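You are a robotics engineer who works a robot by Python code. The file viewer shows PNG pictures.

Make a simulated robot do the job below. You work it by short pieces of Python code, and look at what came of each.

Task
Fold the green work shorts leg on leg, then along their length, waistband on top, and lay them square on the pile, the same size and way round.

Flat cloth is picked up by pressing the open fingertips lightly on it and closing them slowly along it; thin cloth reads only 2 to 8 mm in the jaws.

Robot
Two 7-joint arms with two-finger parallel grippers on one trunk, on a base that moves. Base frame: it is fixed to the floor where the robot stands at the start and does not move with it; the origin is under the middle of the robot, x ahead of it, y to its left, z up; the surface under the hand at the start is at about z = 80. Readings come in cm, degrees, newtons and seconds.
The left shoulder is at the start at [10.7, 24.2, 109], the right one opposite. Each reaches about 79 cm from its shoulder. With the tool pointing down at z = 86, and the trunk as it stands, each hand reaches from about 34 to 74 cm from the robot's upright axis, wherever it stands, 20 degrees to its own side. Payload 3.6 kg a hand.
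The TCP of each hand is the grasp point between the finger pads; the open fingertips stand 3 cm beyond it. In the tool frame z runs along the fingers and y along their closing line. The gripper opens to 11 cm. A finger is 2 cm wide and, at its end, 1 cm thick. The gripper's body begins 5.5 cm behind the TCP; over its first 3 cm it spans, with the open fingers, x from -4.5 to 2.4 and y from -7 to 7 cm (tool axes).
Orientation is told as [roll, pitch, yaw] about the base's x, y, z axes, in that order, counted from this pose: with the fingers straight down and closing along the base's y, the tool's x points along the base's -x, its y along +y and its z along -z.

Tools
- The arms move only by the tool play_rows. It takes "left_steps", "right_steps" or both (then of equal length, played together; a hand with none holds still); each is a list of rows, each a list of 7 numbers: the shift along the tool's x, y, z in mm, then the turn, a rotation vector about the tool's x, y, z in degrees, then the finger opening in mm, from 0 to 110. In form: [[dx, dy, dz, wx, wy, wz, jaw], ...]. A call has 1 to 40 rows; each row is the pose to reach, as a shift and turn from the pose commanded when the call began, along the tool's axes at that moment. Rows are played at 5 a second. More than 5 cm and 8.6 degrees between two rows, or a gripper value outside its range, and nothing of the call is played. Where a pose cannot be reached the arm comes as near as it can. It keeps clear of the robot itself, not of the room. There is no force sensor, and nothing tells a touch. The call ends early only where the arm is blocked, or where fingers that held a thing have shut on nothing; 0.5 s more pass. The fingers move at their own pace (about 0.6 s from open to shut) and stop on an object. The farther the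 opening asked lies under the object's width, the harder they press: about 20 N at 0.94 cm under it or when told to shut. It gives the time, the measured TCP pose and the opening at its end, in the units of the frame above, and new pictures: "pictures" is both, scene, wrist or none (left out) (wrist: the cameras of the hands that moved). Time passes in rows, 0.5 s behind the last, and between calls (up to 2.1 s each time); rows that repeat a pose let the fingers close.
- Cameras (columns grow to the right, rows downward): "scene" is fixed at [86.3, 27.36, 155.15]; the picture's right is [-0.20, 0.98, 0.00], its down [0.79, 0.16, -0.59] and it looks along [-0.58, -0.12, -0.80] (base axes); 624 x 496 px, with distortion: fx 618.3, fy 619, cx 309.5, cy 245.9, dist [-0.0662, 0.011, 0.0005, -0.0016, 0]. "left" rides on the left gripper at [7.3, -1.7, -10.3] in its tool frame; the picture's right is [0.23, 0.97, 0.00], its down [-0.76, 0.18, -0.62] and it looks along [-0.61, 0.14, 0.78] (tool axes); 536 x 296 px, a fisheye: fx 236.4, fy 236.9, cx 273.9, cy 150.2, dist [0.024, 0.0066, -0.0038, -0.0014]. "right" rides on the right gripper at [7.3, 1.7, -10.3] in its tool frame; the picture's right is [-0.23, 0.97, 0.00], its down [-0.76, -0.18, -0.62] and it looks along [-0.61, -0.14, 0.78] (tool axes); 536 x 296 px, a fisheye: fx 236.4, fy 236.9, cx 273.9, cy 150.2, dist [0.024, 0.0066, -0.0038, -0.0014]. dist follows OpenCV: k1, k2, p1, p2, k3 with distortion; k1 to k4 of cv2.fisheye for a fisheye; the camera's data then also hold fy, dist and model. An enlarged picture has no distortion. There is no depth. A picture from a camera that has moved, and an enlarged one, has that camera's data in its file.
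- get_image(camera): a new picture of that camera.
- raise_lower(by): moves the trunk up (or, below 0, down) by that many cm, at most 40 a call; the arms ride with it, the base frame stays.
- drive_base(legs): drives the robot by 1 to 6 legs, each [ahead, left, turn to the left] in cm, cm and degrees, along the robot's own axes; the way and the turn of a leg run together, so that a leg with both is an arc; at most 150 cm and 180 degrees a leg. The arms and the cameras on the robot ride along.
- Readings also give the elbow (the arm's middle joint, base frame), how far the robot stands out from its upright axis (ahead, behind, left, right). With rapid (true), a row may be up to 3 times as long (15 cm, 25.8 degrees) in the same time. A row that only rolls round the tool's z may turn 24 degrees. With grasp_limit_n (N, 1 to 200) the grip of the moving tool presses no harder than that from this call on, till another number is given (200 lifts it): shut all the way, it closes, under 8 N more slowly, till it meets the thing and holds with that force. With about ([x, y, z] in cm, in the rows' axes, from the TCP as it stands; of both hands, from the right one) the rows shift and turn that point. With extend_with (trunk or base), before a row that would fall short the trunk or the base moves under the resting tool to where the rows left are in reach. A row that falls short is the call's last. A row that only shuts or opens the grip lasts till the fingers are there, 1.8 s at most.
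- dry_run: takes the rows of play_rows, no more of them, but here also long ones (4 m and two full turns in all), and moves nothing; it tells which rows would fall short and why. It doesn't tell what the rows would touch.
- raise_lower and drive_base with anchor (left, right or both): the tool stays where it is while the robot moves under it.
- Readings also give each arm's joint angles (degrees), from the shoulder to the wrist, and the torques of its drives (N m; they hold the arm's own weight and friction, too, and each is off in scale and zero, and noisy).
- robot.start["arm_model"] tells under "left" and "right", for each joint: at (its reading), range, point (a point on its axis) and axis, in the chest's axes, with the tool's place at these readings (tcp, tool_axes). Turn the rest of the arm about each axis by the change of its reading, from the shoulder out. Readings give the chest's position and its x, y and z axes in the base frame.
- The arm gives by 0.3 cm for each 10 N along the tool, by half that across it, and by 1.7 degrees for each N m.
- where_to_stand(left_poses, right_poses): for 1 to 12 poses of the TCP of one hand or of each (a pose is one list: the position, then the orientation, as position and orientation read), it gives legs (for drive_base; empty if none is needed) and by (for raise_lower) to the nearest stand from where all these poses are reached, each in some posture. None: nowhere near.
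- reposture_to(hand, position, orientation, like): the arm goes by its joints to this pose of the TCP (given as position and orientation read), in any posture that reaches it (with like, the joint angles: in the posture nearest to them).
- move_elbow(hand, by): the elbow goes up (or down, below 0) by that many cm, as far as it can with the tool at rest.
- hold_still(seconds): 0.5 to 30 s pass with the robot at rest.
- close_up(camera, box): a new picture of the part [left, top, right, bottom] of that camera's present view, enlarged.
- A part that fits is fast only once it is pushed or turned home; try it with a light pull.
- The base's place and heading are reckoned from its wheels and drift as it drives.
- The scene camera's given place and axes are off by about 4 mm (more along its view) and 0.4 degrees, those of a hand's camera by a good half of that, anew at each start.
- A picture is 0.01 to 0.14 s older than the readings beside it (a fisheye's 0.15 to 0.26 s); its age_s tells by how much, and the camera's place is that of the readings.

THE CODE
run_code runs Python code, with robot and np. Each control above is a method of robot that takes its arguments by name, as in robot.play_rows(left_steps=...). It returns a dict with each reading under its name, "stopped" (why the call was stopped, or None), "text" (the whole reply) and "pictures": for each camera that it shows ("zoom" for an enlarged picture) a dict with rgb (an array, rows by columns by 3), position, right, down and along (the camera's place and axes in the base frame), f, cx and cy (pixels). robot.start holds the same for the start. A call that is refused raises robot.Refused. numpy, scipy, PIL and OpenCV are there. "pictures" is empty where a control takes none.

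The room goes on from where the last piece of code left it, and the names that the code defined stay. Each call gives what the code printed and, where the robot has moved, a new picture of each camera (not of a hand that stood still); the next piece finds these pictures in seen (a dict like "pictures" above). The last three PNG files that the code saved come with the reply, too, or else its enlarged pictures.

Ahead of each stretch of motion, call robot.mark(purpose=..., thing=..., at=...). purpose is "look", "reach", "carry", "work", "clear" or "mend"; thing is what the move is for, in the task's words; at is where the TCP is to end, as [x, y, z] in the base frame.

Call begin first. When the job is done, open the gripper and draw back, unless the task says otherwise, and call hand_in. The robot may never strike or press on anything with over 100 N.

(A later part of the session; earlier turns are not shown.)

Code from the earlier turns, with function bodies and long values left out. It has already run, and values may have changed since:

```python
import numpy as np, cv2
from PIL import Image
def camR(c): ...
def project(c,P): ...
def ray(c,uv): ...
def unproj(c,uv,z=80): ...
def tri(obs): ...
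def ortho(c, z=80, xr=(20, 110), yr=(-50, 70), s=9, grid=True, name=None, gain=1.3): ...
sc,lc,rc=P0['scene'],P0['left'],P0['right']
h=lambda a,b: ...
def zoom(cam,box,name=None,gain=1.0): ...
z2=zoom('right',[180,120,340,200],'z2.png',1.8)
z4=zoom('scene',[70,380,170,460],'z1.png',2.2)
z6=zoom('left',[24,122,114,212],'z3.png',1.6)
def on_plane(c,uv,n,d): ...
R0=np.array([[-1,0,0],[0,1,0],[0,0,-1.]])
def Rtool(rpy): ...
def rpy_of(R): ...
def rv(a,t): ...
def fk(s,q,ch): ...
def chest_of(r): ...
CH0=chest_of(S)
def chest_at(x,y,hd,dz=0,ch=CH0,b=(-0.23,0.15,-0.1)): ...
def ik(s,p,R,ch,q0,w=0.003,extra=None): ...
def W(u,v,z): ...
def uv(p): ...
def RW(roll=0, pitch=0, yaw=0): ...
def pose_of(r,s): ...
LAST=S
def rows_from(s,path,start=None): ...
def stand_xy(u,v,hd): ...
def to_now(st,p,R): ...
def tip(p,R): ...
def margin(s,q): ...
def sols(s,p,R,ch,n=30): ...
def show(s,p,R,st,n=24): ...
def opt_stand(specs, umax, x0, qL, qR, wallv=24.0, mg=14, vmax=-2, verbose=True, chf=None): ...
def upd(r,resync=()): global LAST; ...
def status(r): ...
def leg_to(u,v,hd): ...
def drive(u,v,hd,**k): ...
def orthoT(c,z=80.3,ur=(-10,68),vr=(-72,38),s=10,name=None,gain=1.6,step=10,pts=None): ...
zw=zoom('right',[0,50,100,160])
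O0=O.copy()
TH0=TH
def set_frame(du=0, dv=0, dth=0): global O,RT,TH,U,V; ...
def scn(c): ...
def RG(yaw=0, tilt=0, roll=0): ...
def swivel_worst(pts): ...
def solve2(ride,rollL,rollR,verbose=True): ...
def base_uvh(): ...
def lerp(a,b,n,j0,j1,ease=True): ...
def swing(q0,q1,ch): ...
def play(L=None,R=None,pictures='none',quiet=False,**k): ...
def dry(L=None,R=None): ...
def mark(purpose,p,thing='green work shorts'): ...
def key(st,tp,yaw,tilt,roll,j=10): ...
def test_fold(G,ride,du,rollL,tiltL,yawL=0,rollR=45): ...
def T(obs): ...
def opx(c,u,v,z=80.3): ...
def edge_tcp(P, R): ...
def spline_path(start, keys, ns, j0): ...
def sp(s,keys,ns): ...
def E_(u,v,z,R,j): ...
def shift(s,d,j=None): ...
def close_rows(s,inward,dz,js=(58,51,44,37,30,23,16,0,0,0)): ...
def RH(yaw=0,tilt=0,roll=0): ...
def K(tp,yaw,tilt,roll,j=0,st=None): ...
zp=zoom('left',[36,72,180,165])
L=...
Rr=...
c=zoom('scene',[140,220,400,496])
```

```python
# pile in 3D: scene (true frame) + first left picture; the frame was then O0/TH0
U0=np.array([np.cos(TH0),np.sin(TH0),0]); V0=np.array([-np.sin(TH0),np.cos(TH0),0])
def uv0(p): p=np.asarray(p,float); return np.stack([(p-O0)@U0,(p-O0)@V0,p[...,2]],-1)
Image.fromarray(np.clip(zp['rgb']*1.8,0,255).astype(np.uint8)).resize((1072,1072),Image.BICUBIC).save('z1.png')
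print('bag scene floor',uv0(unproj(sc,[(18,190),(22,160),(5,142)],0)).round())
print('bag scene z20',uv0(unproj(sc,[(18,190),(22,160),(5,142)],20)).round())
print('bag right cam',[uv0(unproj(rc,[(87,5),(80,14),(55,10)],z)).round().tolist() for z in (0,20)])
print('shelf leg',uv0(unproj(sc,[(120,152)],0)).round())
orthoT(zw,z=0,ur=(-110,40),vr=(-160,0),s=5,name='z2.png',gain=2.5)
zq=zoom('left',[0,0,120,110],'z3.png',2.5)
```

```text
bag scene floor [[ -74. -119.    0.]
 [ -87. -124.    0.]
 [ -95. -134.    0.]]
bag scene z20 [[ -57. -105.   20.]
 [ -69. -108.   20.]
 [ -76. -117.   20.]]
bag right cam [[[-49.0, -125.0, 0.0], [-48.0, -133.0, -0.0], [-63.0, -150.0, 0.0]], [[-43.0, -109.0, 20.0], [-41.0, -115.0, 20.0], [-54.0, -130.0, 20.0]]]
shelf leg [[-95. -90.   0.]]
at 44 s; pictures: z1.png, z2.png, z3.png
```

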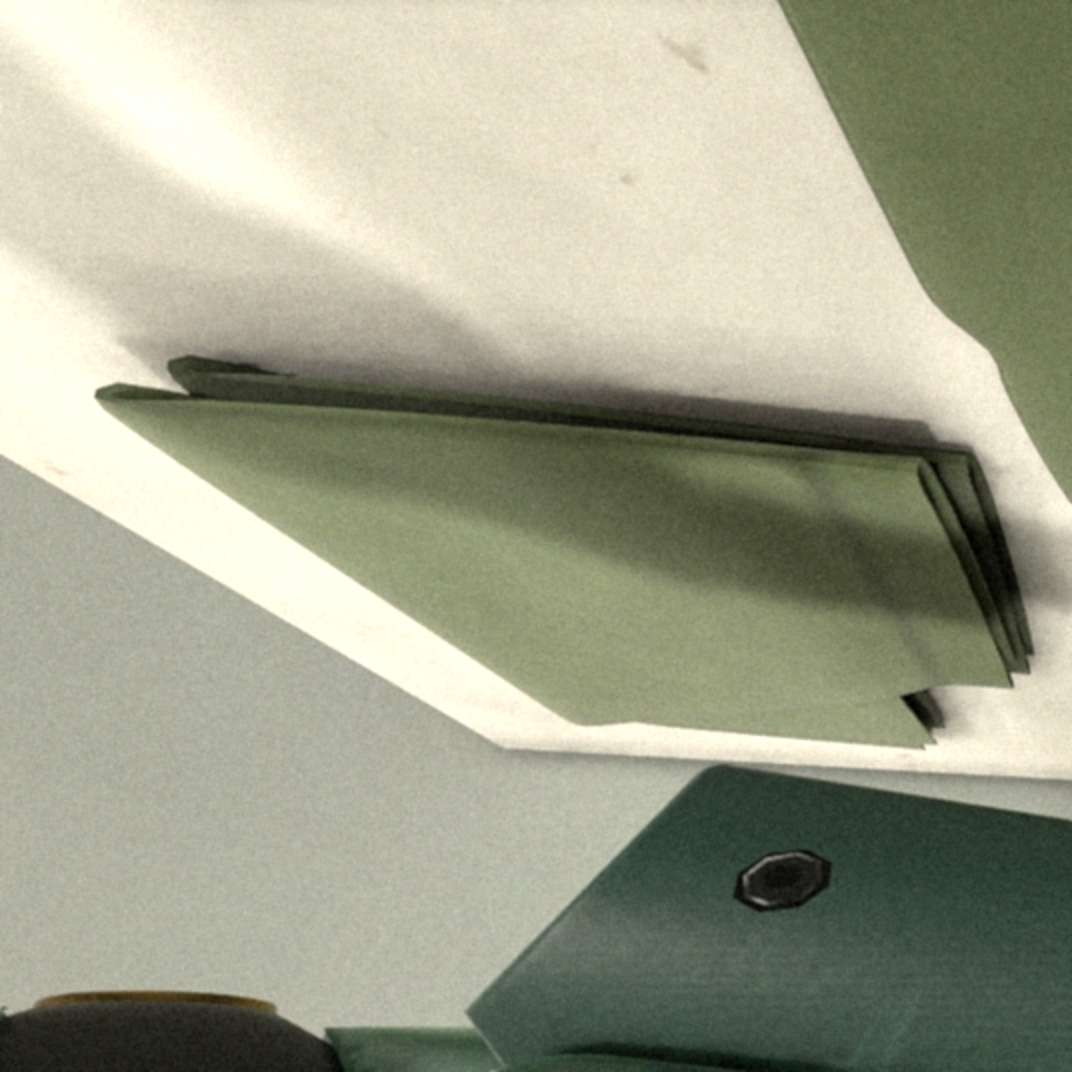

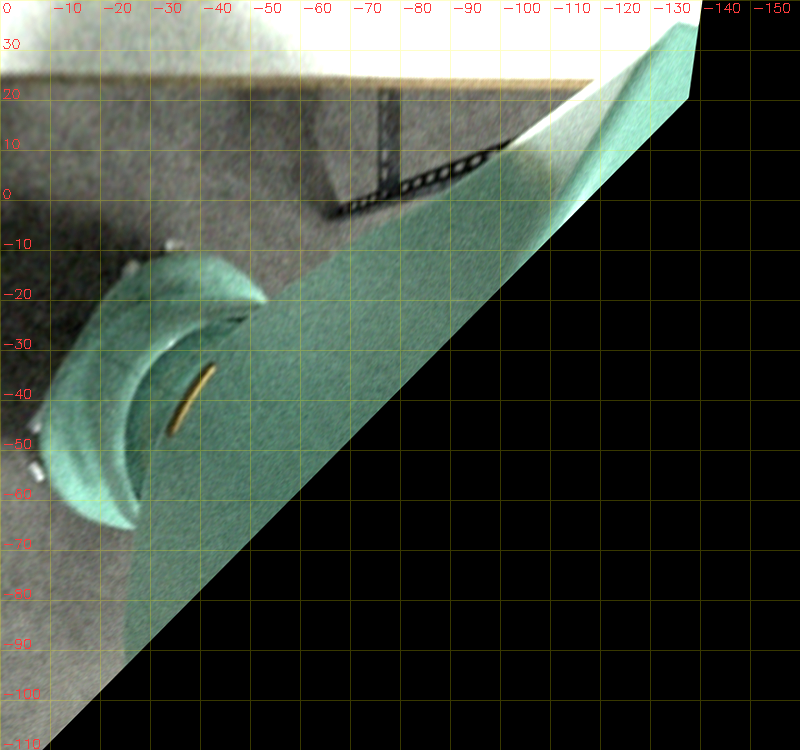

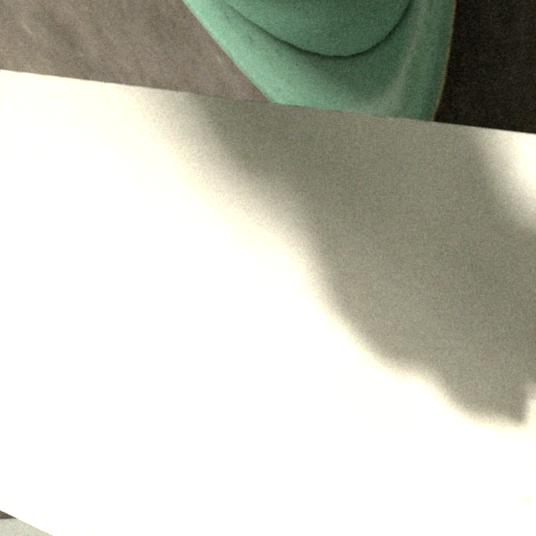

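```python
sz=zoom('scene',[90,290,170,350],'z1.png',1.5)
Image.fromarray(np.clip(z6['rgb']*1.6,0,255).astype(np.uint8)).resize((1072,1072),Image.BICUBIC).save('z2.png')
g=lambda x,y:((x+.5)/2-.5,(y+.5)/2-.5)
print('specks scene',uv0(unproj(sc,[h(293,618),h(225,665)],80)).round(2))
print('specks zp',uv(unproj(zp,[g(690,57),g(627,180)],80)).round(2))
print('far right corner zp',uv(unproj(zp,[g(503,748)],80)).round(2),'z6',uv0(unproj(z6,[(272,400)],80)).round(2))
print('near-left top: scene+z2',[uv0(tri([(z4,(398,95)),(z2,(403,238))])[0]).round(2)], 'lower',uv0(tri([(z4,(463,186)),(z2,(423,232))])[0]).round(2))
for z in (82,82.5,83,83.5):
    print(z,'scene',uv0(unproj(z4,[(396,96)],z)).round(1),'zp',uv(unproj(zp,[g(920,458),g(1011,686),g(925,748),g(578,724),g(97,396)],z))[:,:2].round(1).tolist(),'z6',uv0(unproj(z6,[(298,370),(76,151)],z))[:,:2].round(1).tolist(),'z2',uv0(unproj(z2,[(65,336)],z))[:,:2].round(1).tolist())
```

```text
specks scene [[ 10.71 -33.43  80.  ]
 [ 14.92 -37.12  80.  ]]
specks zp [[ 10.32 -32.84  80.  ]
 [ 14.59 -36.46  80.  ]]
far right corner zp [[ 61.5  -67.05  80.  ]] z6 [[ 64.68 -69.92  80.  ]]
near-left top: scene+z2 [array([ 24.26, -30.97,  81.92])] lower [ 25.46 -29.63  80.34]
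82 scene [[ 24.3 -31.   82. ]] zp [[23.8, -30.3], [43.5, -30.8], [53.4, -38.0], [52.2, -57.1], [25.3, -57.3]] z6 [[54.3, -59.7], [26.1, -59.3]] z2 [[25.5, -58.2]]
82.5 scene [[ 24.5 -30.8  82.5]] zp [[23.2, -30.1], [42.5, -30.5], [52.2, -37.6], [51.0, -56.3], [24.6, -56.5]] z6 [[53.5, -58.8], [25.7, -58.4]] z2 [[25.1, -57.9]]
83 scene [[ 24.7 -30.6  83. ]] zp [[22.6, -29.8], [41.5, -30.2], [51.0, -37.2], [49.9, -55.6], [24.0, -55.8]] z6 [[52.6, -57.9], [25.2, -57.5]] z2 [[24.6, -57.5]]
83.5 scene [[ 24.9 -30.5  83.5]] zp [[22.0, -29.5], [40.5, -29.9], [49.9, -36.8], [48.8, -54.8], [23.4, -55.0]] z6 [[51.7, -57.0], [24.8, -56.6]] z2 [[24.2, -57.1]]
at 44 s; pictures: z1.png, z2.png
```

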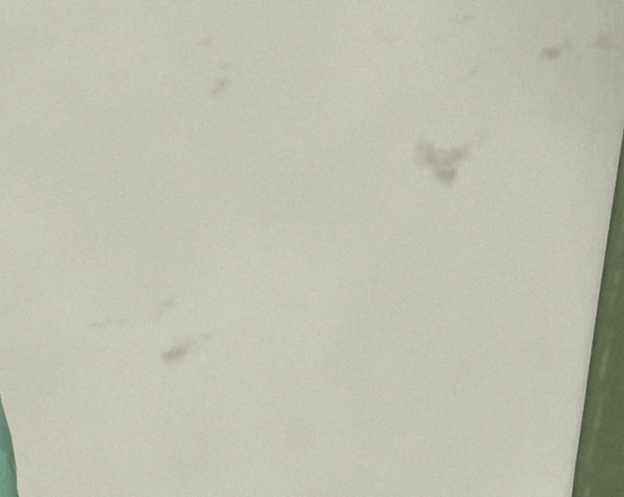

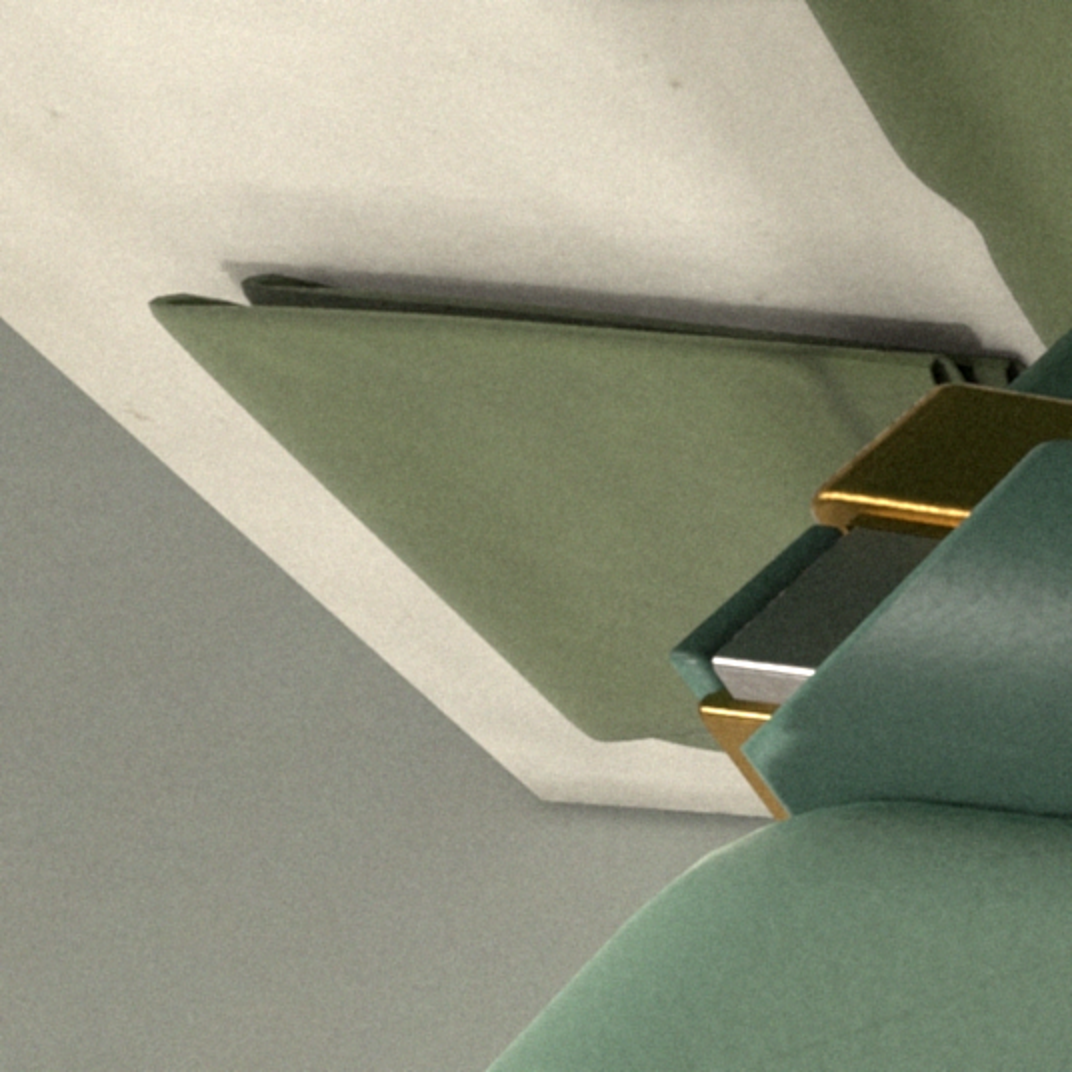

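```python
FL=rv([0,0,1],np.pi)
def K2(tp,yaw,tilt,roll,j=0,st=None,flip=False):
    R=RH(yaw,tilt,roll)@(FL if flip else np.eye(3)); p=tip(W(*tp),R)
    if st is not None: p,R=to_now(stand_xy(*st),p,R)
    return (p,R,j)
STG=[(-30,107,10),(-38,99.5,25),(-48,91.5,42),(-55,84.5,55),(-61,89,50)]
def segd(a,b,c,d):
    t=np.linspace(0,1,8)[:,None]; A=a+(b-a)*t; B=c+(d-c)*t; return np.linalg.norm(A[:,None]-B[None],axis=2).min()
def feas(st,stage,tl,tr,flip,qL,qR,ur=47.5,chf={}):
    ch=chest_at(*stand_xy(*st),**chf); v,z,ro=stage
    a=K2((28.5,v,z),0,tl,ro); b=K2((ur,v,z),0,tr,ro,flip=flip)
    ql,el,rl,pl=ik('left',a[0],a[1],ch,qL); qr,er,rr,pr=ik('right',b[0],b[1],ch,qR)
    return ql,qr,el+rl/5,er+rr/5,min(segd(pl[3],pl[5],pr[3],pr[5]),segd(pl[5],a[0],pr[3],pr[5]))
for hd in (5,20,32):
    ub={5:-27.5,20:-29,32:-30.5}[hd]
    for stage in STG:
        out=[]
        for vb in (-45,-52,-59,-66,-73,-80):
            ql,qr,el,er,d=feas((ub,vb,hd),stage,22,30,False,[95,-10,-90,70,80,-90,70],[100,20,-90,40,-110,50,-110])
            out.append(f"{vb}:{'L' if el>.3 else '.'}{'R' if er>.3 else '.'} d{d:.0f}")
        print(hd,stage,' | '.join(out))
```

```text
5 (-30, 107, 10) -45:.R d9 | -52:.R d11 | -59:.R d13 | -66:.R d17 | -73:.R d23 | -80:.R d29
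5 (-38, 99.5, 25) -45:.. d11 | -52:.. d10 | -59:.R d10 | -66:.R d12 | -73:.R d14 | -80:.R d18
5 (-48, 91.5, 42) -45:L. d13 | -52:.. d11 | -59:.. d11 | -66:.. d11 | -73:.R d9 | -80:.R d11
5 (-55, 84.5, 55) -45:L. d18 | -52:L. d14 | -59:L. d10 | -66:.. d10 | -73:.. d10 | -80:.R d8
5 (-61, 89, 50) -45:L. d18 | -52:L. d17 | -59:L. d13 | -66:.. d11 | -73:.. d11 | -80:.. d10
20 (-30, 107, 10) -45:.. d11 | -52:.R d9 | -59:.R d10 | -66:.R d12 | -73:.R d15 | -80:.R d20
20 (-38, 99.5, 25) -45:L. d13 | -52:.. d13 | -59:.. d12 | -66:.R d10 | -73:.R d11 | -80:.R d12
20 (-48, 91.5, 42) -45:L. d18 | -52:L. d17 | -59:L. d14 | -66:.. d13 | -73:.. d13 | -80:.R d10
20 (-55, 84.5, 55) -45:L. d19 | -52:L. d19 | -59:L. d18 | -66:L. d16 | -73:.. d13 | -80:.. d12
20 (-61, 89, 50) -45:L. d19 | -52:L. d19 | -59:L. d19 | -66:L. d18 | -73:L. d15 | -80:.. d13
32 (-30, 107, 10) -45:L. d14 | -52:.. d12 | -59:.R d10 | -66:.R d11 | -73:.R d12 | -80:LR d15
32 (-38, 99.5, 25) -45:L. d18 | -52:L. d16 | -59:.. d14 | -66:.. d13 | -73:.R d11 | -80:.R d12
32 (-48, 91.5, 42) -45:L. d19 | -52:L. d19 | -59:L. d18 | -66:L. d17 | -73:.. d14 | -80:.. d13
32 (-55, 84.5, 55) -45:L. d19 | -52:L. d19 | -59:L. d19 | -66:L. d19 | -73:L. d18 | -80:L. d16
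32 (-61, 89, 50) -45:LR d18 | -52:L. d19 | -59:L. d19 | -66:L. d19 | -73:L. d18 | -80:L. d17
at 44 s; pictures: none, as the robot has not moved
```

```python
def bowed(deg):
    piv=np.array([-0.23,0.15,73.5]); Ry=rv([0,1,0],np.radians(deg)); return dict(ch=(Ry@(CH0[0]-piv)+piv,Ry@CH0[1]))
def interval(ub,hd,stage,tl,tr,ur,chf):
    ok=[];ds=[]
    for rel in range(-6,-42,-3):
        ql,qr,el,er,d=feas((ub,stage[0]+rel,hd),stage,tl,tr,False,[95,-10,-90,70,80,-90,70],[100,20,-90,40,-110,50,-110],ur,chf)
        if el<.3 and er<.3 and qr[3]>20 and ql[1]>-20.9: ok.append(rel); ds.append(round(d))
    return (ok[0],ok[-1],min(ds),max(ds)) if ok else None
for bow,ub in ((0,-29),(14,-30.5)):
  for hd in (8,20):
    for tl,tr in ((22,30),(12,22)):
        print('bow',bow,'hd',hd,'tilts',tl,tr,[interval(ub,hd,s,tl,tr,47,bowed(bow)) for s in ((-30,106,35),(-40,96,42),(-55,84.5,55))])
```

```text
bow 0 hd 8 tilts 22 30 [(-6, -15, 11, 11), (-6, -21, 10, 11), (-12, -21, 9, 10)]
bow 0 hd 8 tilts 12 22 [(-6, -12, 8, 9), (-9, -18, 8, 9), (-15, -18, 7, 7)]
bow 0 hd 20 tilts 22 30 [(-12, -27, 11, 13), (-15, -30, 12, 13), (-21, -30, 11, 12)]
bow 0 hd 20 tilts 12 22 [(-18, -24, 10, 11), (-18, -27, 10, 11), (-24, -27, 10, 10)]
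bow 14 hd 8 tilts 22 30 [(-6, -27, 11, 13), (-6, -30, 12, 14), (-15, -33, 12, 13)]
bow 14 hd 8 tilts 12 22 [(-9, -21, 11, 12), (-9, -27, 11, 12), (-15, -30, 11, 12)]
bow 14 hd 20 tilts 22 30 [(-12, -36, 12, 14), (-15, -39, 13, 14), (-24, -39, 14, 14)]
bow 14 hd 20 tilts 12 22 [(-15, -33, 12, 13), (-18, -39, 11, 13), (-24, -39, 12, 13)]
at 44 s; pictures: none, as the robot has not moved
```

```python
def test2(G2,hd,ubE,vbE,tl,tr,rollE=50,trav=(3,6)):
    vE=-55; v2=vE+trav[1]; v0=v2+trav[0]; E=(ubE,vbE,hd)
    def both(tpL,tpR,yaw,roll,st): return K2(tpL,yaw,tl,roll,st=st),K2(tpR,yaw,tr,roll,st=st,flip=True)
    ks=[(K2((18,-12,92),-50,tl,0,st=G2),K2((32,-38,92),-135,tr*.5,0,st=G2,flip=True))]
    ks+=[both((21,-4,86),(21,-22.5,86),-90,0,G2),both((21,-4,80.8),(21,-22.5,80.8),-90,0,G2),both((21,-4,95),(21,-22.5,95),-90,0,G2),both((21,-4,107),(21,-22.5,107),-90,0,G2)]
    # half way, in the robot's frame
    a=ks[-1]; bb=both((28.2,v0,106),(46.7,v0,106),0,35,E)
    mid=(a[0][0]+a[1][0]+bb[0][0]+bb[1][0])/4; m=[]
    for i in (0,1): m.append(lerp(a[i][:2],bb[i][:2],2,0,0)[0])
    d=m[1][0]-m[0][0]; d/=np.linalg.norm(d); L0=np.linalg.norm(a[1][0]-a[0][0])/2
    ks+=[((mid-d*L0,m[0][1],0),(mid+d*L0,m[1][1],0)),bb,both((28.2,v2,95),(46.7,v2,95),0,42,E),both((28.2,vE,84.5),(46.7,vE,84.5),0,rollE,E),both((27,vE-5,90),(45,vE-5,90),0,rollE-15,E)]
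    print('---',G2,hd,ubE,vbE,tl,tr,rollE,trav); dry([k[0] for k in ks],[k[1] for k in ks])
test2((-30,-25,15),20,-29,-75,22,30)
test2((-30,-25,15),24,-29.5,-78,22,32)
test2((-30,-25,15),15,-28.5,-72,24,32)
```

```text
--- (-30, -25, 15) 20 -29 -75 22 30 50 (3, 6)
right hand would fall short: row 1, 2, 3, 4, 5, 6, 7 (row 1: joint 7 at its end (1 is at the shoulder); short by 7.8 cm and 41.0 degrees; another posture of the arm reaches the last pose; with extend_with the robot looks for a place from which the rows are in reach)
--- (-30, -25, 15) 24 -29.5 -78 22 32 50 (3, 6)
right hand would fall short: row 1, 2, 3, 4, 5, 6, 7 (row 1: joint 7 at its end (1 is at the shoulder); short by 8.0 cm and 42.0 degrees; another posture of the arm reaches the last pose; with extend_with the robot looks for a place from which the rows are in reach)
--- (-30, -25, 15) 15 -28.5 -72 24 32 50 (3, 6)
right hand would fall short: row 1, 2, 3, 4, 5, 6 (row 1: joint 7 at its end (1 is at the shoulder); short by 8.0 cm and 42.0 degrees; another posture of the arm reaches the last pose; with extend_with the robot looks for a place from which the rows are in reach)
at 44 s; pictures: scene
```

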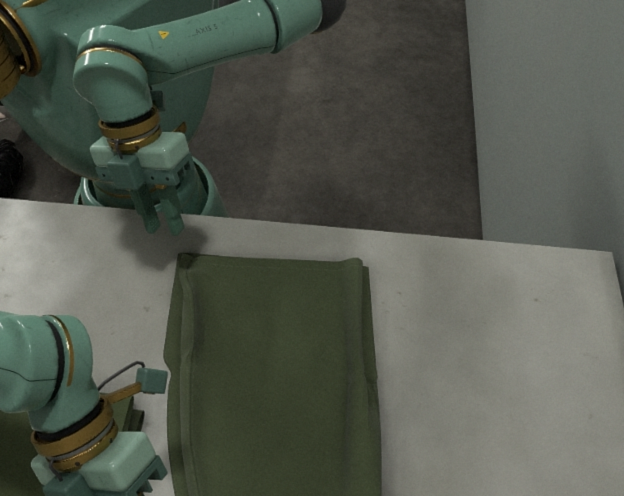

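```python
def keys2(G2,hd,ubE,vbE,tl,tr,rollE=50,trav=(3,6),sep=18.5):
    vE=-55; v2=vE+trav[1]; v0=v2+trav[0]; E=(ubE,vbE,hd)
    def both(tpL,tpR,yaw,roll,st): return K2(tpL,yaw,tl,roll,st=st),K2(tpR,yaw,tr,roll,st=st)
    ks=[(K2((18,-12,92),-70,tl,0,st=G2),K2((32,-38,92),-70,tr*.5,0,st=G2))]
    ks+=[both((21,-4,z),(21,-4-sep,z),-90,0,G2) for z in (86,80.8,95,107)]
    a=ks[-1]; bb=both((28.2,v0,106),(28.2+sep,v0,106),0,35,E)
    mid=(a[0][0]+a[1][0]+bb[0][0]+bb[1][0])/4; m=[]
    for i in (0,1): m.append(lerp(a[i][:2],bb[i][:2],2,0,0)[0])
    d=m[1][0]-m[0][0]; d/=np.linalg.norm(d); L0=np.linalg.norm(a[1][0]-a[0][0])/2
    ks+=[((mid-d*L0,m[0][1],0),(mid+d*L0,m[1][1],0)),bb,both((28.2,v2,95),(28.2+sep,v2,95),0,42,E),both((28.2,vE,84.5),(28.2+sep,vE,84.5),0,rollE,E),both((27,vE-5,90),(26.5+sep,vE-5,90),0,rollE-15,E)]
    return ks
def test2(*a,**k):
    ks=keys2(*a,**k); print('---',a,k); dry([k[0] for k in ks],[k[1] for k in ks])
test2((-30,-25,15),20,-29,-75,22,30)
test2((-30,-25,15),24,-29.5,-78,22,32)
test2((-30,-25,15),15,-28.5,-72,24,32)
test2((-30,-15,0),20,-29,-76,24,32)
```

```text
--- ((-30, -25, 15), 20, -29, -75, 22, 30) {}
right hand would fall short: row 7 (row 7: the arm is stretched; short by 0.4 cm and 1.0 degrees; another posture of the arm reaches the last pose; with extend_with the robot looks for a place from which the rows are in reach)
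--- ((-30, -25, 15), 24, -29.5, -78, 22, 32) {}
right hand would fall short: row 7 (row 7: the arm is stretched; short by 0.5 cm and 1.0 degrees; another posture of the arm reaches the last pose; with extend_with the robot looks for a place from which the rows are in reach)
--- ((-30, -25, 15), 15, -28.5, -72, 24, 32) {}
every row is in reach
--- ((-30, -15, 0), 20, -29, -76, 24, 32) {}
right hand would fall short: row 7 (row 7: the arm is stretched; short by 0.8 cm and 2.0 degrees; another posture of the arm reaches the last pose; with extend_with the robot looks for a place from which the rows are in reach)
at 44 s; pictures: scene
```

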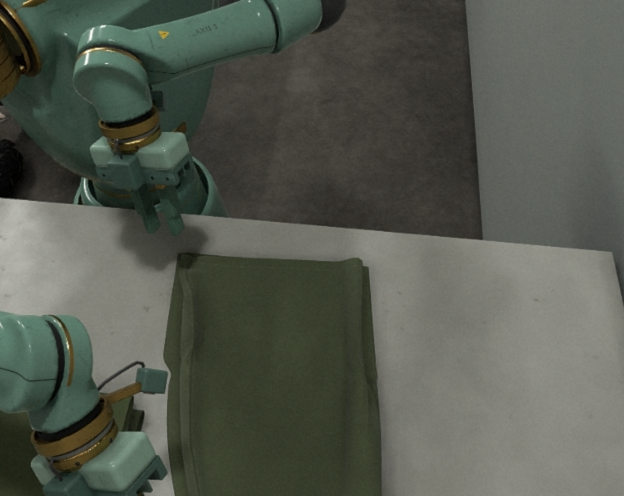

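```python
b=LAST['robot x, y, heading']; Rz=rv([0,0,1],np.radians(b[2]))
for x in (70,73,77,81,85,90):
    p=Rz@np.array([x,-24,88.])+[b[0],b[1],0]; R=Rz@R0
    print(x,end=': '); dry(R=[(p,R,26)])
```

```text
70: right hand would fall short: row 1 (row 1: joint 7 at its end (1 is at the shoulder); short by 4.0 cm and 12.0 degrees; another posture of the arm reaches the last pose; with extend_with the robot looks for a place from which the rows are in reach)
73: right hand would fall short: row 1 (row 1: joint 7 at its end (1 is at the shoulder); short by 5.8 cm and 17.0 degrees; the last pose is in reach with the trunk moved by -10.0 cm; with extend_with the robot looks for a place from which the rows are in reach)
77: right hand would fall short: row 1 (row 1: joint 7 at its end (1 is at the shoulder); short by 8.5 cm and 23.0 degrees; the last pose is in reach with the trunk moved by -20.0 cm; with extend_with the robot looks for a place from which the rows are in reach)
81: right hand would fall short: row 1 (row 1: joint 7 at its end (1 is at the shoulder); short by 11.3 cm and 29.0 degrees; no clear posture reaches the last pose from here; it does with the base 10.0 cm ahead and 0.0 to the left and the trunk moved by -15.0; with extend_with the robot looks for a place from which the rows are in reach)
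85: right hand would fall short: row 1 (row 1: joint 7 at its end (1 is at the shoulder); short by 14.4 cm and 34.0 degrees; no clear posture reaches the last pose from here; it does with the base 20.0 cm ahead and 0.0 to the left; with extend_with the robot looks for a place from which the rows are in reach)
90: right hand would fall short: row 1 (row 1: joint 7 at its end (1 is at the shoulder); short by 18.5 cm and 40.0 degrees; no clear posture reaches the last pose from here; it does with the base 20.0 cm ahead and 0.0 to the left and the trunk moved by -15.0; with extend_with the robot looks for a place from which the rows are in reach)
at 44 s; pictures: scene
```

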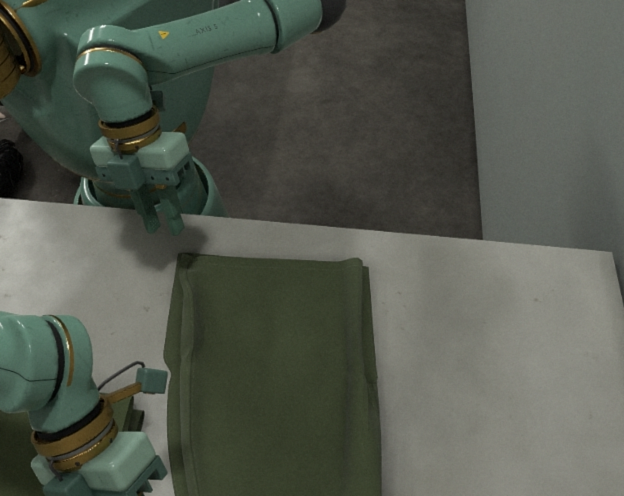

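```python
set_frame(-0.35,0.55,-0.3)
mark('reach',tip(W(20.4,-4.5,80.8),RH(-90,24,0)))
r=drive(-30.5,-26,15)
```

```text
leg [ 17.8  21.4 -45.4]
t 46.7 stopped None
base uvh [-30.  -25.9] 15.2 chest [13.73, 3.55, 109.44] out [66.0, 31.0, 31.0, 59.0]
left tcp [ 11.78 -36.05  94.4 ] tip [ 12.77 -36.25  91.58] rpy [ 14.4 -13.7 -58.4] err [0. 0. 0.] open 2.62 elbow [  5.  -6. 110.] 
     q [105.3, -21.7, -84.8, 87.6, 108.2, -112.5, 73.2] tau [8.36, 0.46, 6.48, -0.27, -0.23, -0.16, 0.06]
right tcp [ 43.32 -57.21  93.91] tip [ 45.24 -57.43  91.62] rpy [ 33.2 -24.  -64.7] err [0. 0. 0.] open 2.59 elbow [  6. -71. 109.] 
     q [104.7, 71.7, -91.7, 93.2, -140.1, 71.9, -97.5] tau [14.04, -0.46, 6.76, -0.31, -0.52, -0.34, -0.03]
at 47 s; pictures: scene, right, left
```

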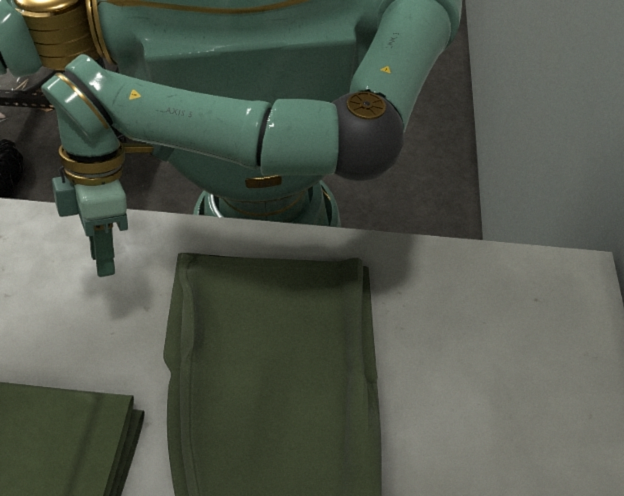

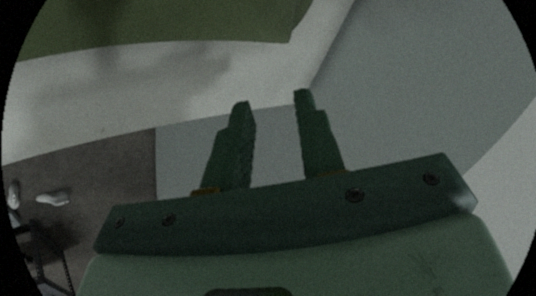

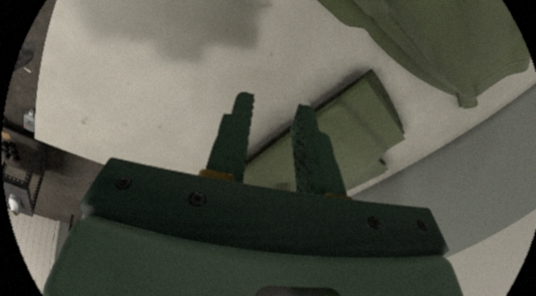

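```python
P8=seen
c=zoom('scene',[100,230,420,496]); orthoT(scn(c),z=80.6,ur=(-8,38),vr=(-42,6),s=18,name='z1.png',step=5,gain=2)
a=zoom('left',[270,0,470,140]); orthoT(a,z=80.6,ur=(-8,52),vr=(-42,6),s=18,name='z2.png',step=5,gain=2)
orthoT(P8['right'],z=82.2,ur=(15,65),vr=(-72,-30),s=18,name='z3.png',step=5,gain=2)
zpl=a
```

```text
at 47 s; pictures: z1.png, z2.png, z3.png
```

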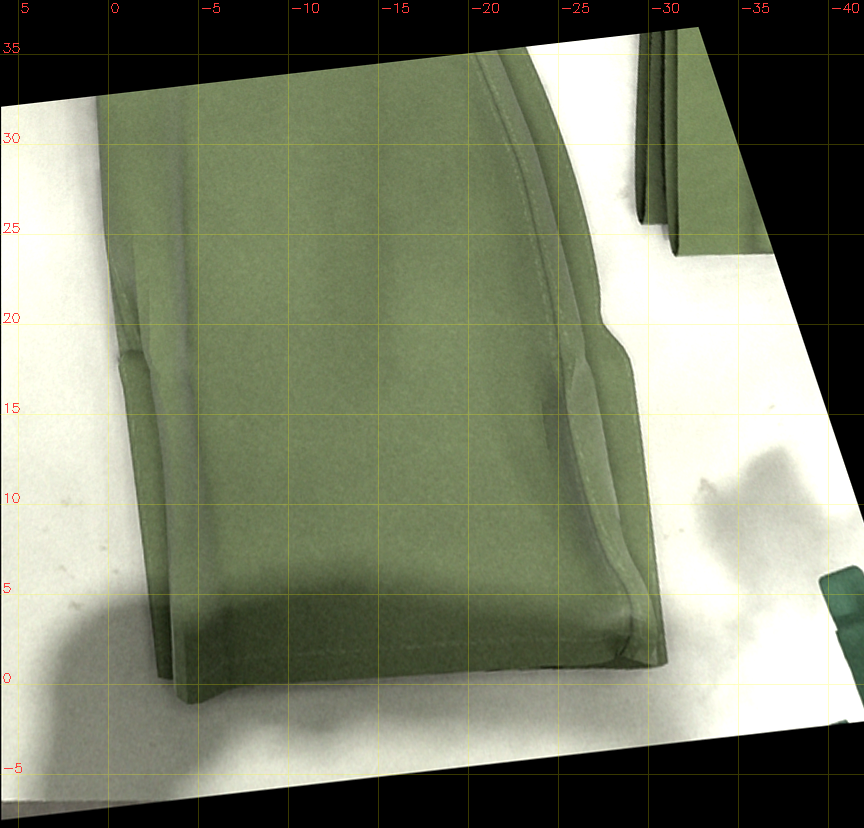

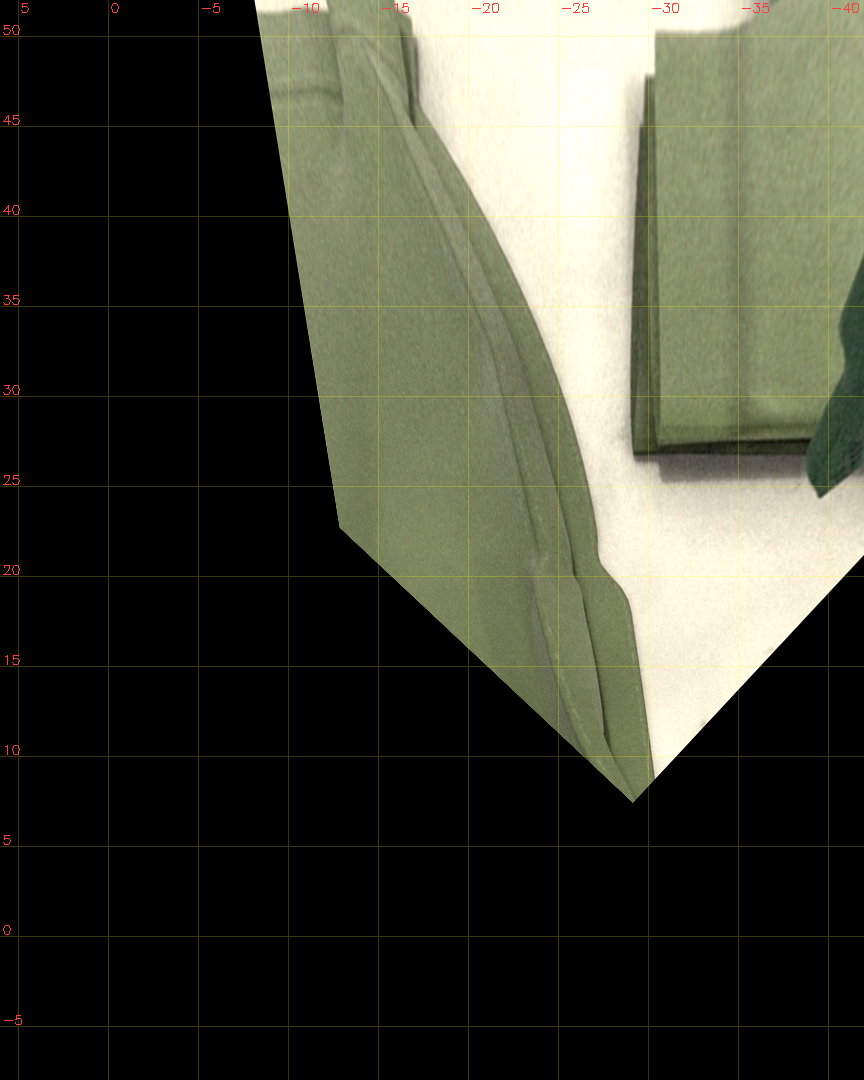

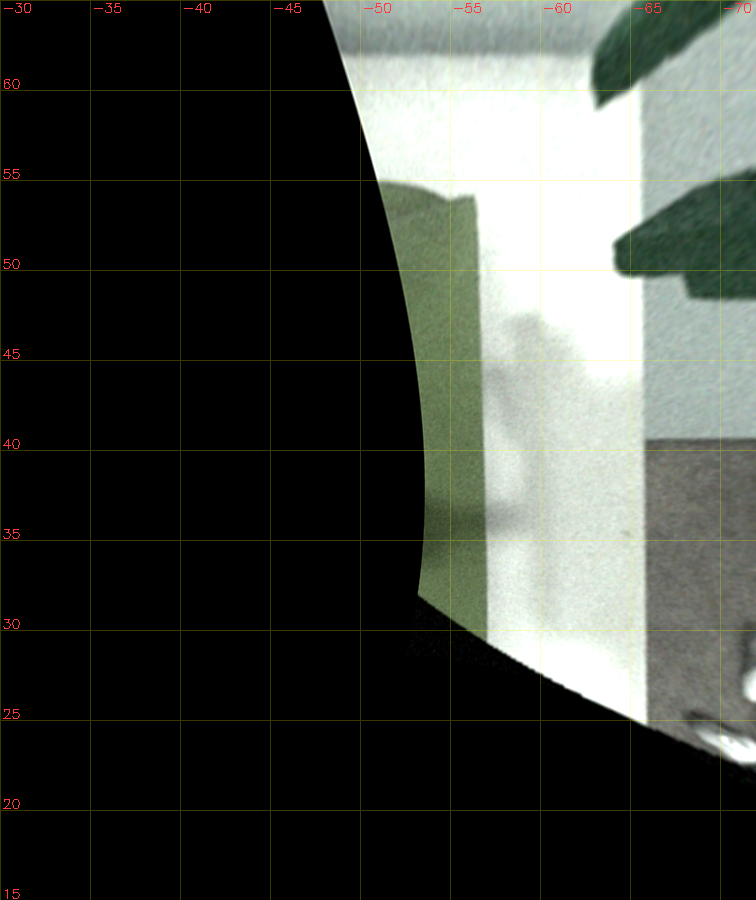

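```python
set_frame(0.85,0.2,0)
TL,TR=24,32
RL2=RH(-88.3,TL,0); RR2=RH(-88.3,TR,0)
L=sp('left',[K((17.5,-17,91),-75,19,6,50),E_(20.3,-4.2,84.5,RL2,72)],[7,7])
Rr=sp('right',[K((33,-37,91),-70,31,14,50),E_(20.9,-20.0,84.5,RR2,72)],[7,7])
if dry(L,Rr).startswith('every'):
    mark('reach',edge_tcp(W(20.3,-4.5,80.3),RL2)); r=play(L,Rr)
```

```text
every row is in reach
t 50.0 stopped None
base uvh [-30.9 -26.1] 15.2 chest [13.76, 3.58, 109.39] out [62.0, 31.0, 44.0, 30.0]
left tcp [20.3  -3.91 87.61] tip [20.34 -5.12 84.87] rpy [  0.  -23.9 -88.3] err [ 0.01 -0.02 -0.04] open 7.21 elbow [-4. 18. 98.] 
     q [78.7, 26.1, -59.1, 88.1, 120.3, -111.4, -12.2] tau [11.95, 0.84, 5.72, 1.61, 0.14, 0.4, 0.1]
right tcp [ 20.93 -19.18  87.58] tip [ 20.97 -20.77  85.04] rpy [ -0.3 -32.2 -88. ] err [0.05 0.08 0.01] open 7.18 elbow [ 15. -37. 111.] 
     q [109.6, 2.0, -108.3, 74.5, -133.2, 134.9, -56.9] tau [19.99, 0.36, 5.69, -1.03, 0.0, 0.27, -0.02]
at 50 s; pictures: scene, right, left
```

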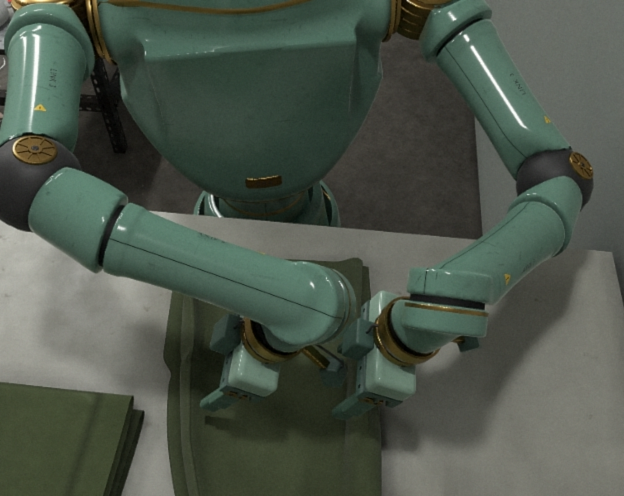

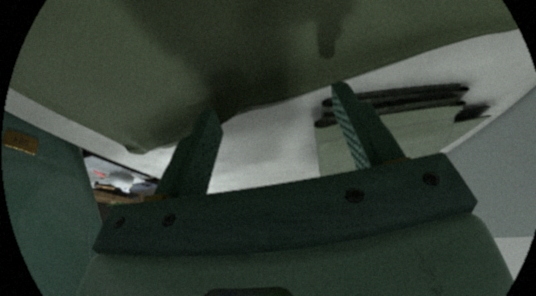

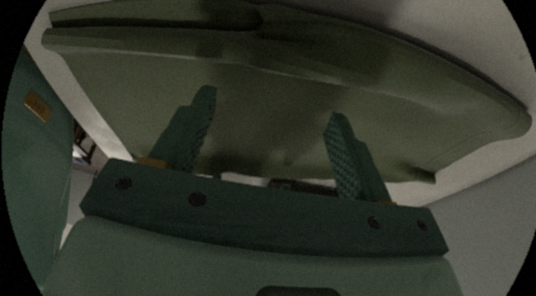

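```python
P9=seen
a=zoom('left',[150,0,400,130],'z3.png',2.5)
orthoT(a,z=80.4,ur=(5,36),vr=(-16,6),s=24,name='z1.png',step=5,gain=2.5,pts=[(20.3-3.6,-4.5),(20.3+3.6,-4.5)])
b=zoom('right',[150,20,400,160])
orthoT(b,z=82,ur=(5,36),vr=(-34,-12),s=24,name='z2.png',step=5,gain=2.5,pts=[(20.9-3.6,-23),(20.9+3.6,-23)])
print(uv(a['position']),uv(b['position']))
```

```text
[18.19526122  6.90228901 94.14      ] [22.1732471  -7.43492928 92.37      ]
at 50 s; pictures: z3.png, z1.png, z2.png
```

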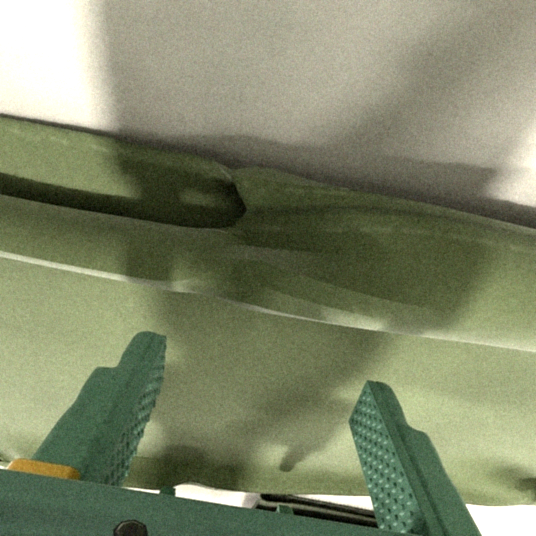

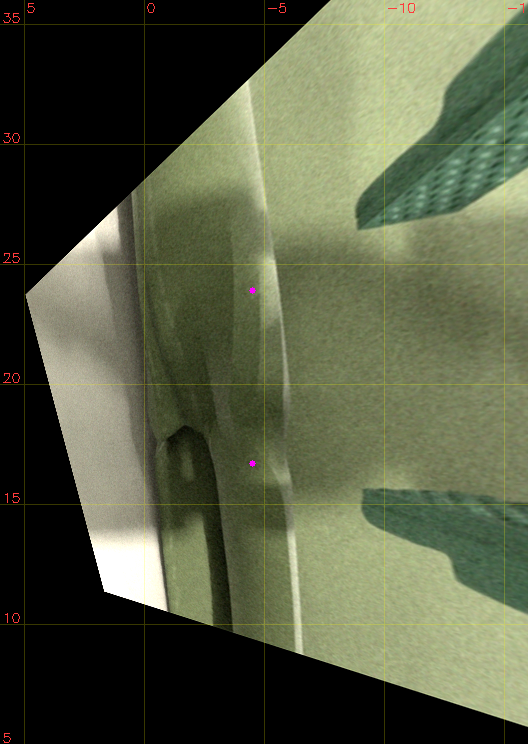

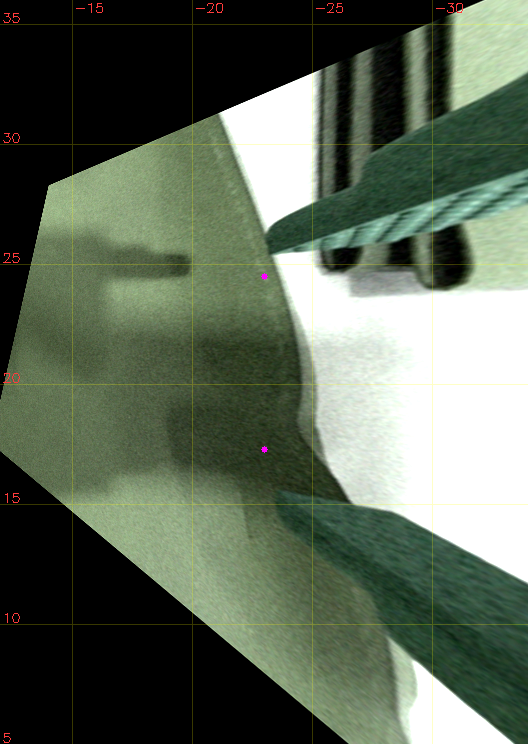

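```python
L=sp('left',[E_(20.3,-4.6,81.5,RL2,72),E_(20.3,-4.7,80.6,RL2,72),E_(20.3,-4.7,80.35,RL2,72)],[3,3,2])
Rr=sp('right',[E_(20.9,-20.8,82.0,RR2,72),E_(20.9,-22.5,81.0,RR2,72),E_(20.9,-22.7,80.35,RR2,72)],[3,3,2])
if dry(L,Rr).startswith('every'):
    r=play(L,Rr)
    a=zoom('left',[150,0,400,170],'z1.png',2.8); b=zoom('right',[170,20,390,170],'z2.png',2.8)
    for n in ('z1.png','z2.png'): Image.open(n).resize((800,800),Image.BICUBIC).save(n)
```

```text
every row is in reach
t 52.6 stopped None
base uvh [-30.9 -26.1] 15.2 chest [13.74, 3.58, 109.4] out [62.0, 31.0, 43.0, 32.0]
left tcp [20.37 -4.45 83.51] tip [20.4  -5.66 80.77] rpy [  0.  -23.8 -88.4] err [ 0.07 -0.05  0.01] open 7.21 elbow [-4. 18. 95.] 
     q [74.0, 24.8, -59.1, 86.4, 114.2, -107.8, -16.4] tau [12.24, 0.12, 5.44, 1.61, 0.17, 0.28, 0.09]
right tcp [ 20.89 -21.86  83.49] tip [ 20.94 -23.45  80.95] rpy [ -0.2 -32.1 -88. ] err [0.01 0.1  0.07] open 7.18 elbow [ 16. -39. 108.] 
     q [105.0, 6.6, -109.0, 79.3, -135.2, 130.3, -52.0] tau [18.11, 0.25, 5.02, -0.54, 0.2, 0.44, -0.06]
at 53 s; pictures: scene, right, left, z1.png, z2.png
```

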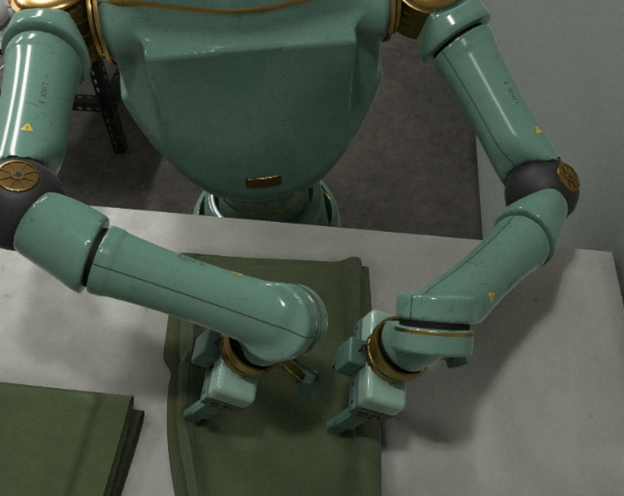

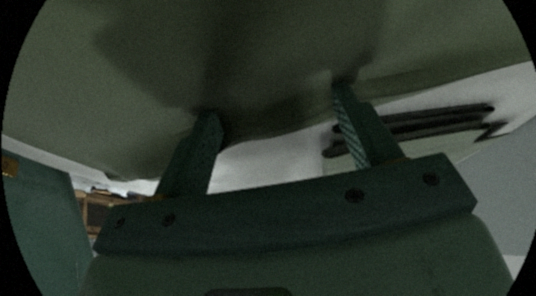

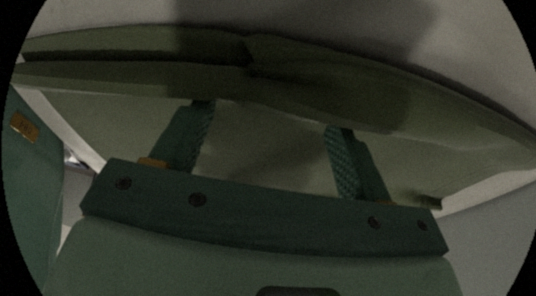

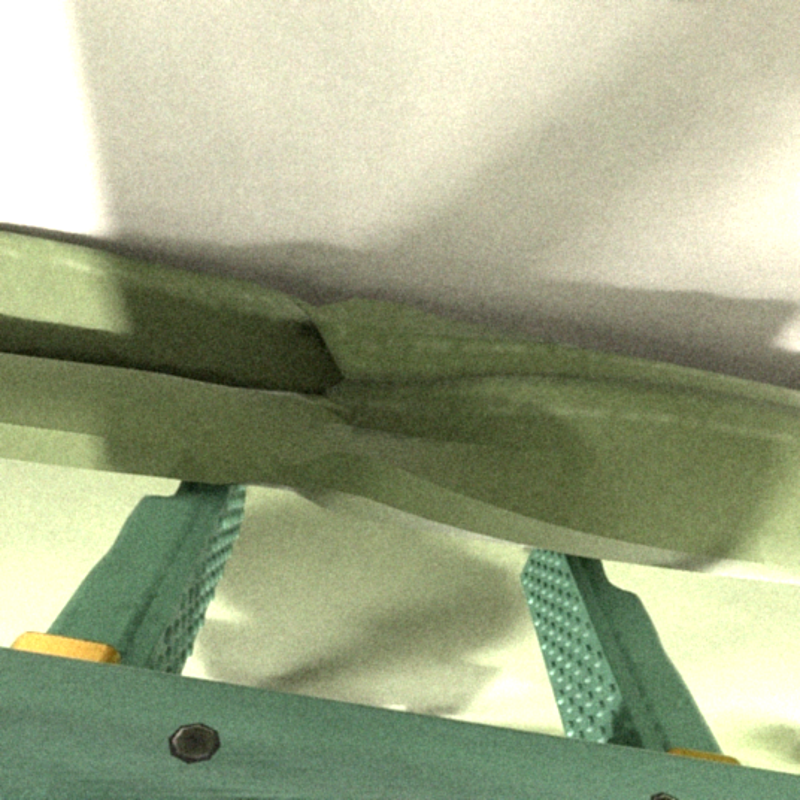

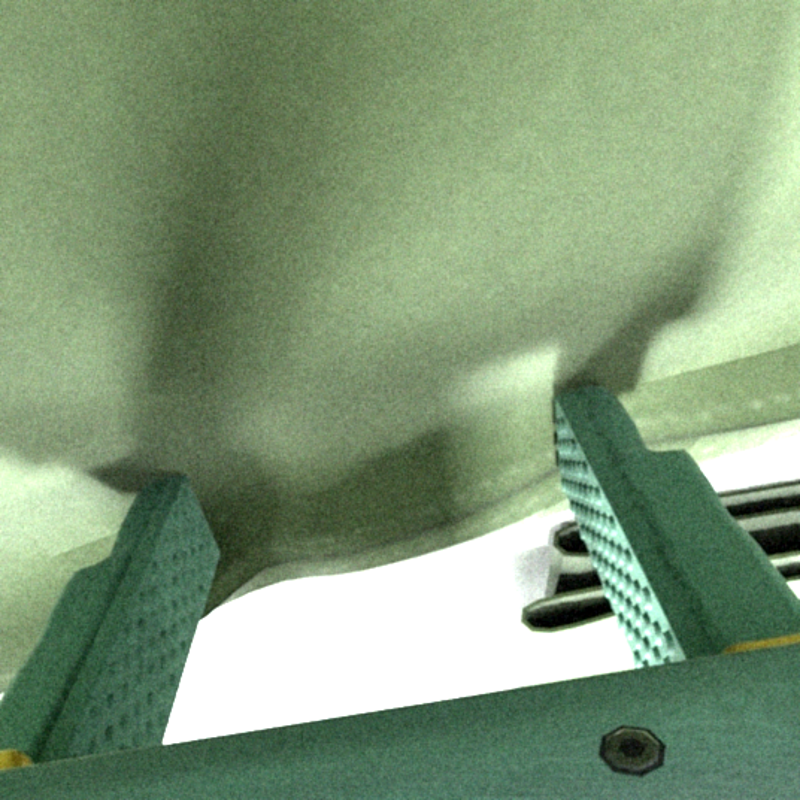

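```python
r=play([shift('left',(0,0,-0.55))],[shift('right',(0,0,-0.4))])
```

```text
t 53.1 stopped None
base uvh [-30.9 -26.1] 15.2 chest [13.6, 3.55, 109.45] out [62.0, 31.0, 43.0, 32.0]
left tcp [20.32 -4.42 83.23] tip [20.36 -5.64 80.49] rpy [  0.1 -23.9 -88.4] err [ 0.03 -0.03  0.28] open 7.21 elbow [-5. 17. 95.] 
     q [73.5, 24.7, -59.0, 86.0, 113.7, -107.4, -17.1] tau [9.51, 0.7, 3.67, 1.48, -0.02, 0.03, 0.06]
right tcp [ 20.88 -21.84  83.39] tip [ 20.94 -23.43  80.85] rpy [ -0.  -32.1 -88.1] err [0.   0.12 0.37] open 7.18 elbow [ 16. -39. 108.] 
     q [104.8, 6.4, -109.1, 78.9, -135.2, 130.1, -52.0] tau [14.19, -0.17, 3.9, -0.5, 0.38, 0.1, -0.1]
at 53 s; pictures: scene, left
```

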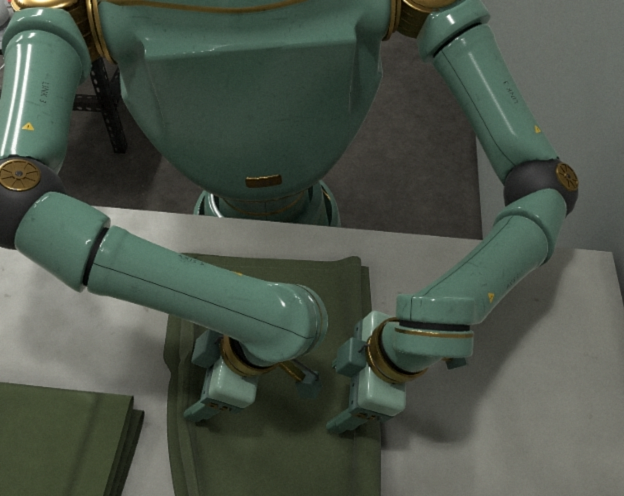

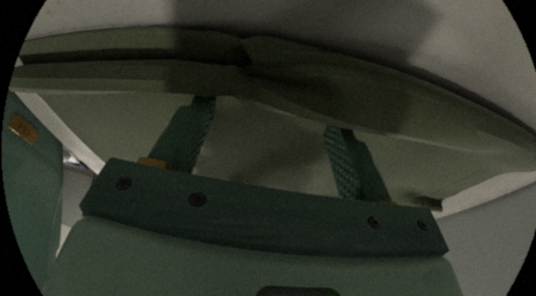

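```python
js=(66,60,54,48,42,36,30,24,18,0,0,0)
r=play(close_rows('left',0,-0.07,js),close_rows('right',0,0,js))
a=zoom('left',[150,0,400,170],'z1.png',2.8); b=zoom('right',[170,20,390,170],'z2.png',2.8)
for n in ('z1.png','z2.png'): Image.open(n).resize((800,800),Image.BICUBIC).save(n)
c=zoom('scene',[130,240,410,496],'z3.png',2)
```

```text
t 57.3 stopped None
base uvh [-30.9 -26.1] 15.2 chest [13.6, 3.55, 109.42] out [62.0, 31.0, 43.0, 32.0]
left tcp [20.25 -4.5  83.26] tip [20.29 -5.73 80.53] rpy [  0.1 -24.3 -88.3] err [-0.04 -0.1   0.38] open 0.89 elbow [-5. 17. 95.] 
     q [73.5, 24.8, -58.8, 86.2, 113.9, -107.2, -17.1] tau [9.72, 1.09, 3.17, 1.08, -0.17, -0.26, 0.09]
right tcp [ 20.76 -21.76  83.48] tip [ 20.81 -23.36  80.94] rpy [  0.2 -32.3 -88.6] err [-0.12  0.2   0.46] open 1.09 elbow [ 16. -39. 109.] 
     q [105.0, 6.2, -109.3, 78.9, -135.0, 130.2, -51.6] tau [14.65, 0.82, 3.79, -0.73, -0.16, -0.54, -0.08]
at 58 s; pictures: scene, right, left, z1.png, z2.png, z3.png
```

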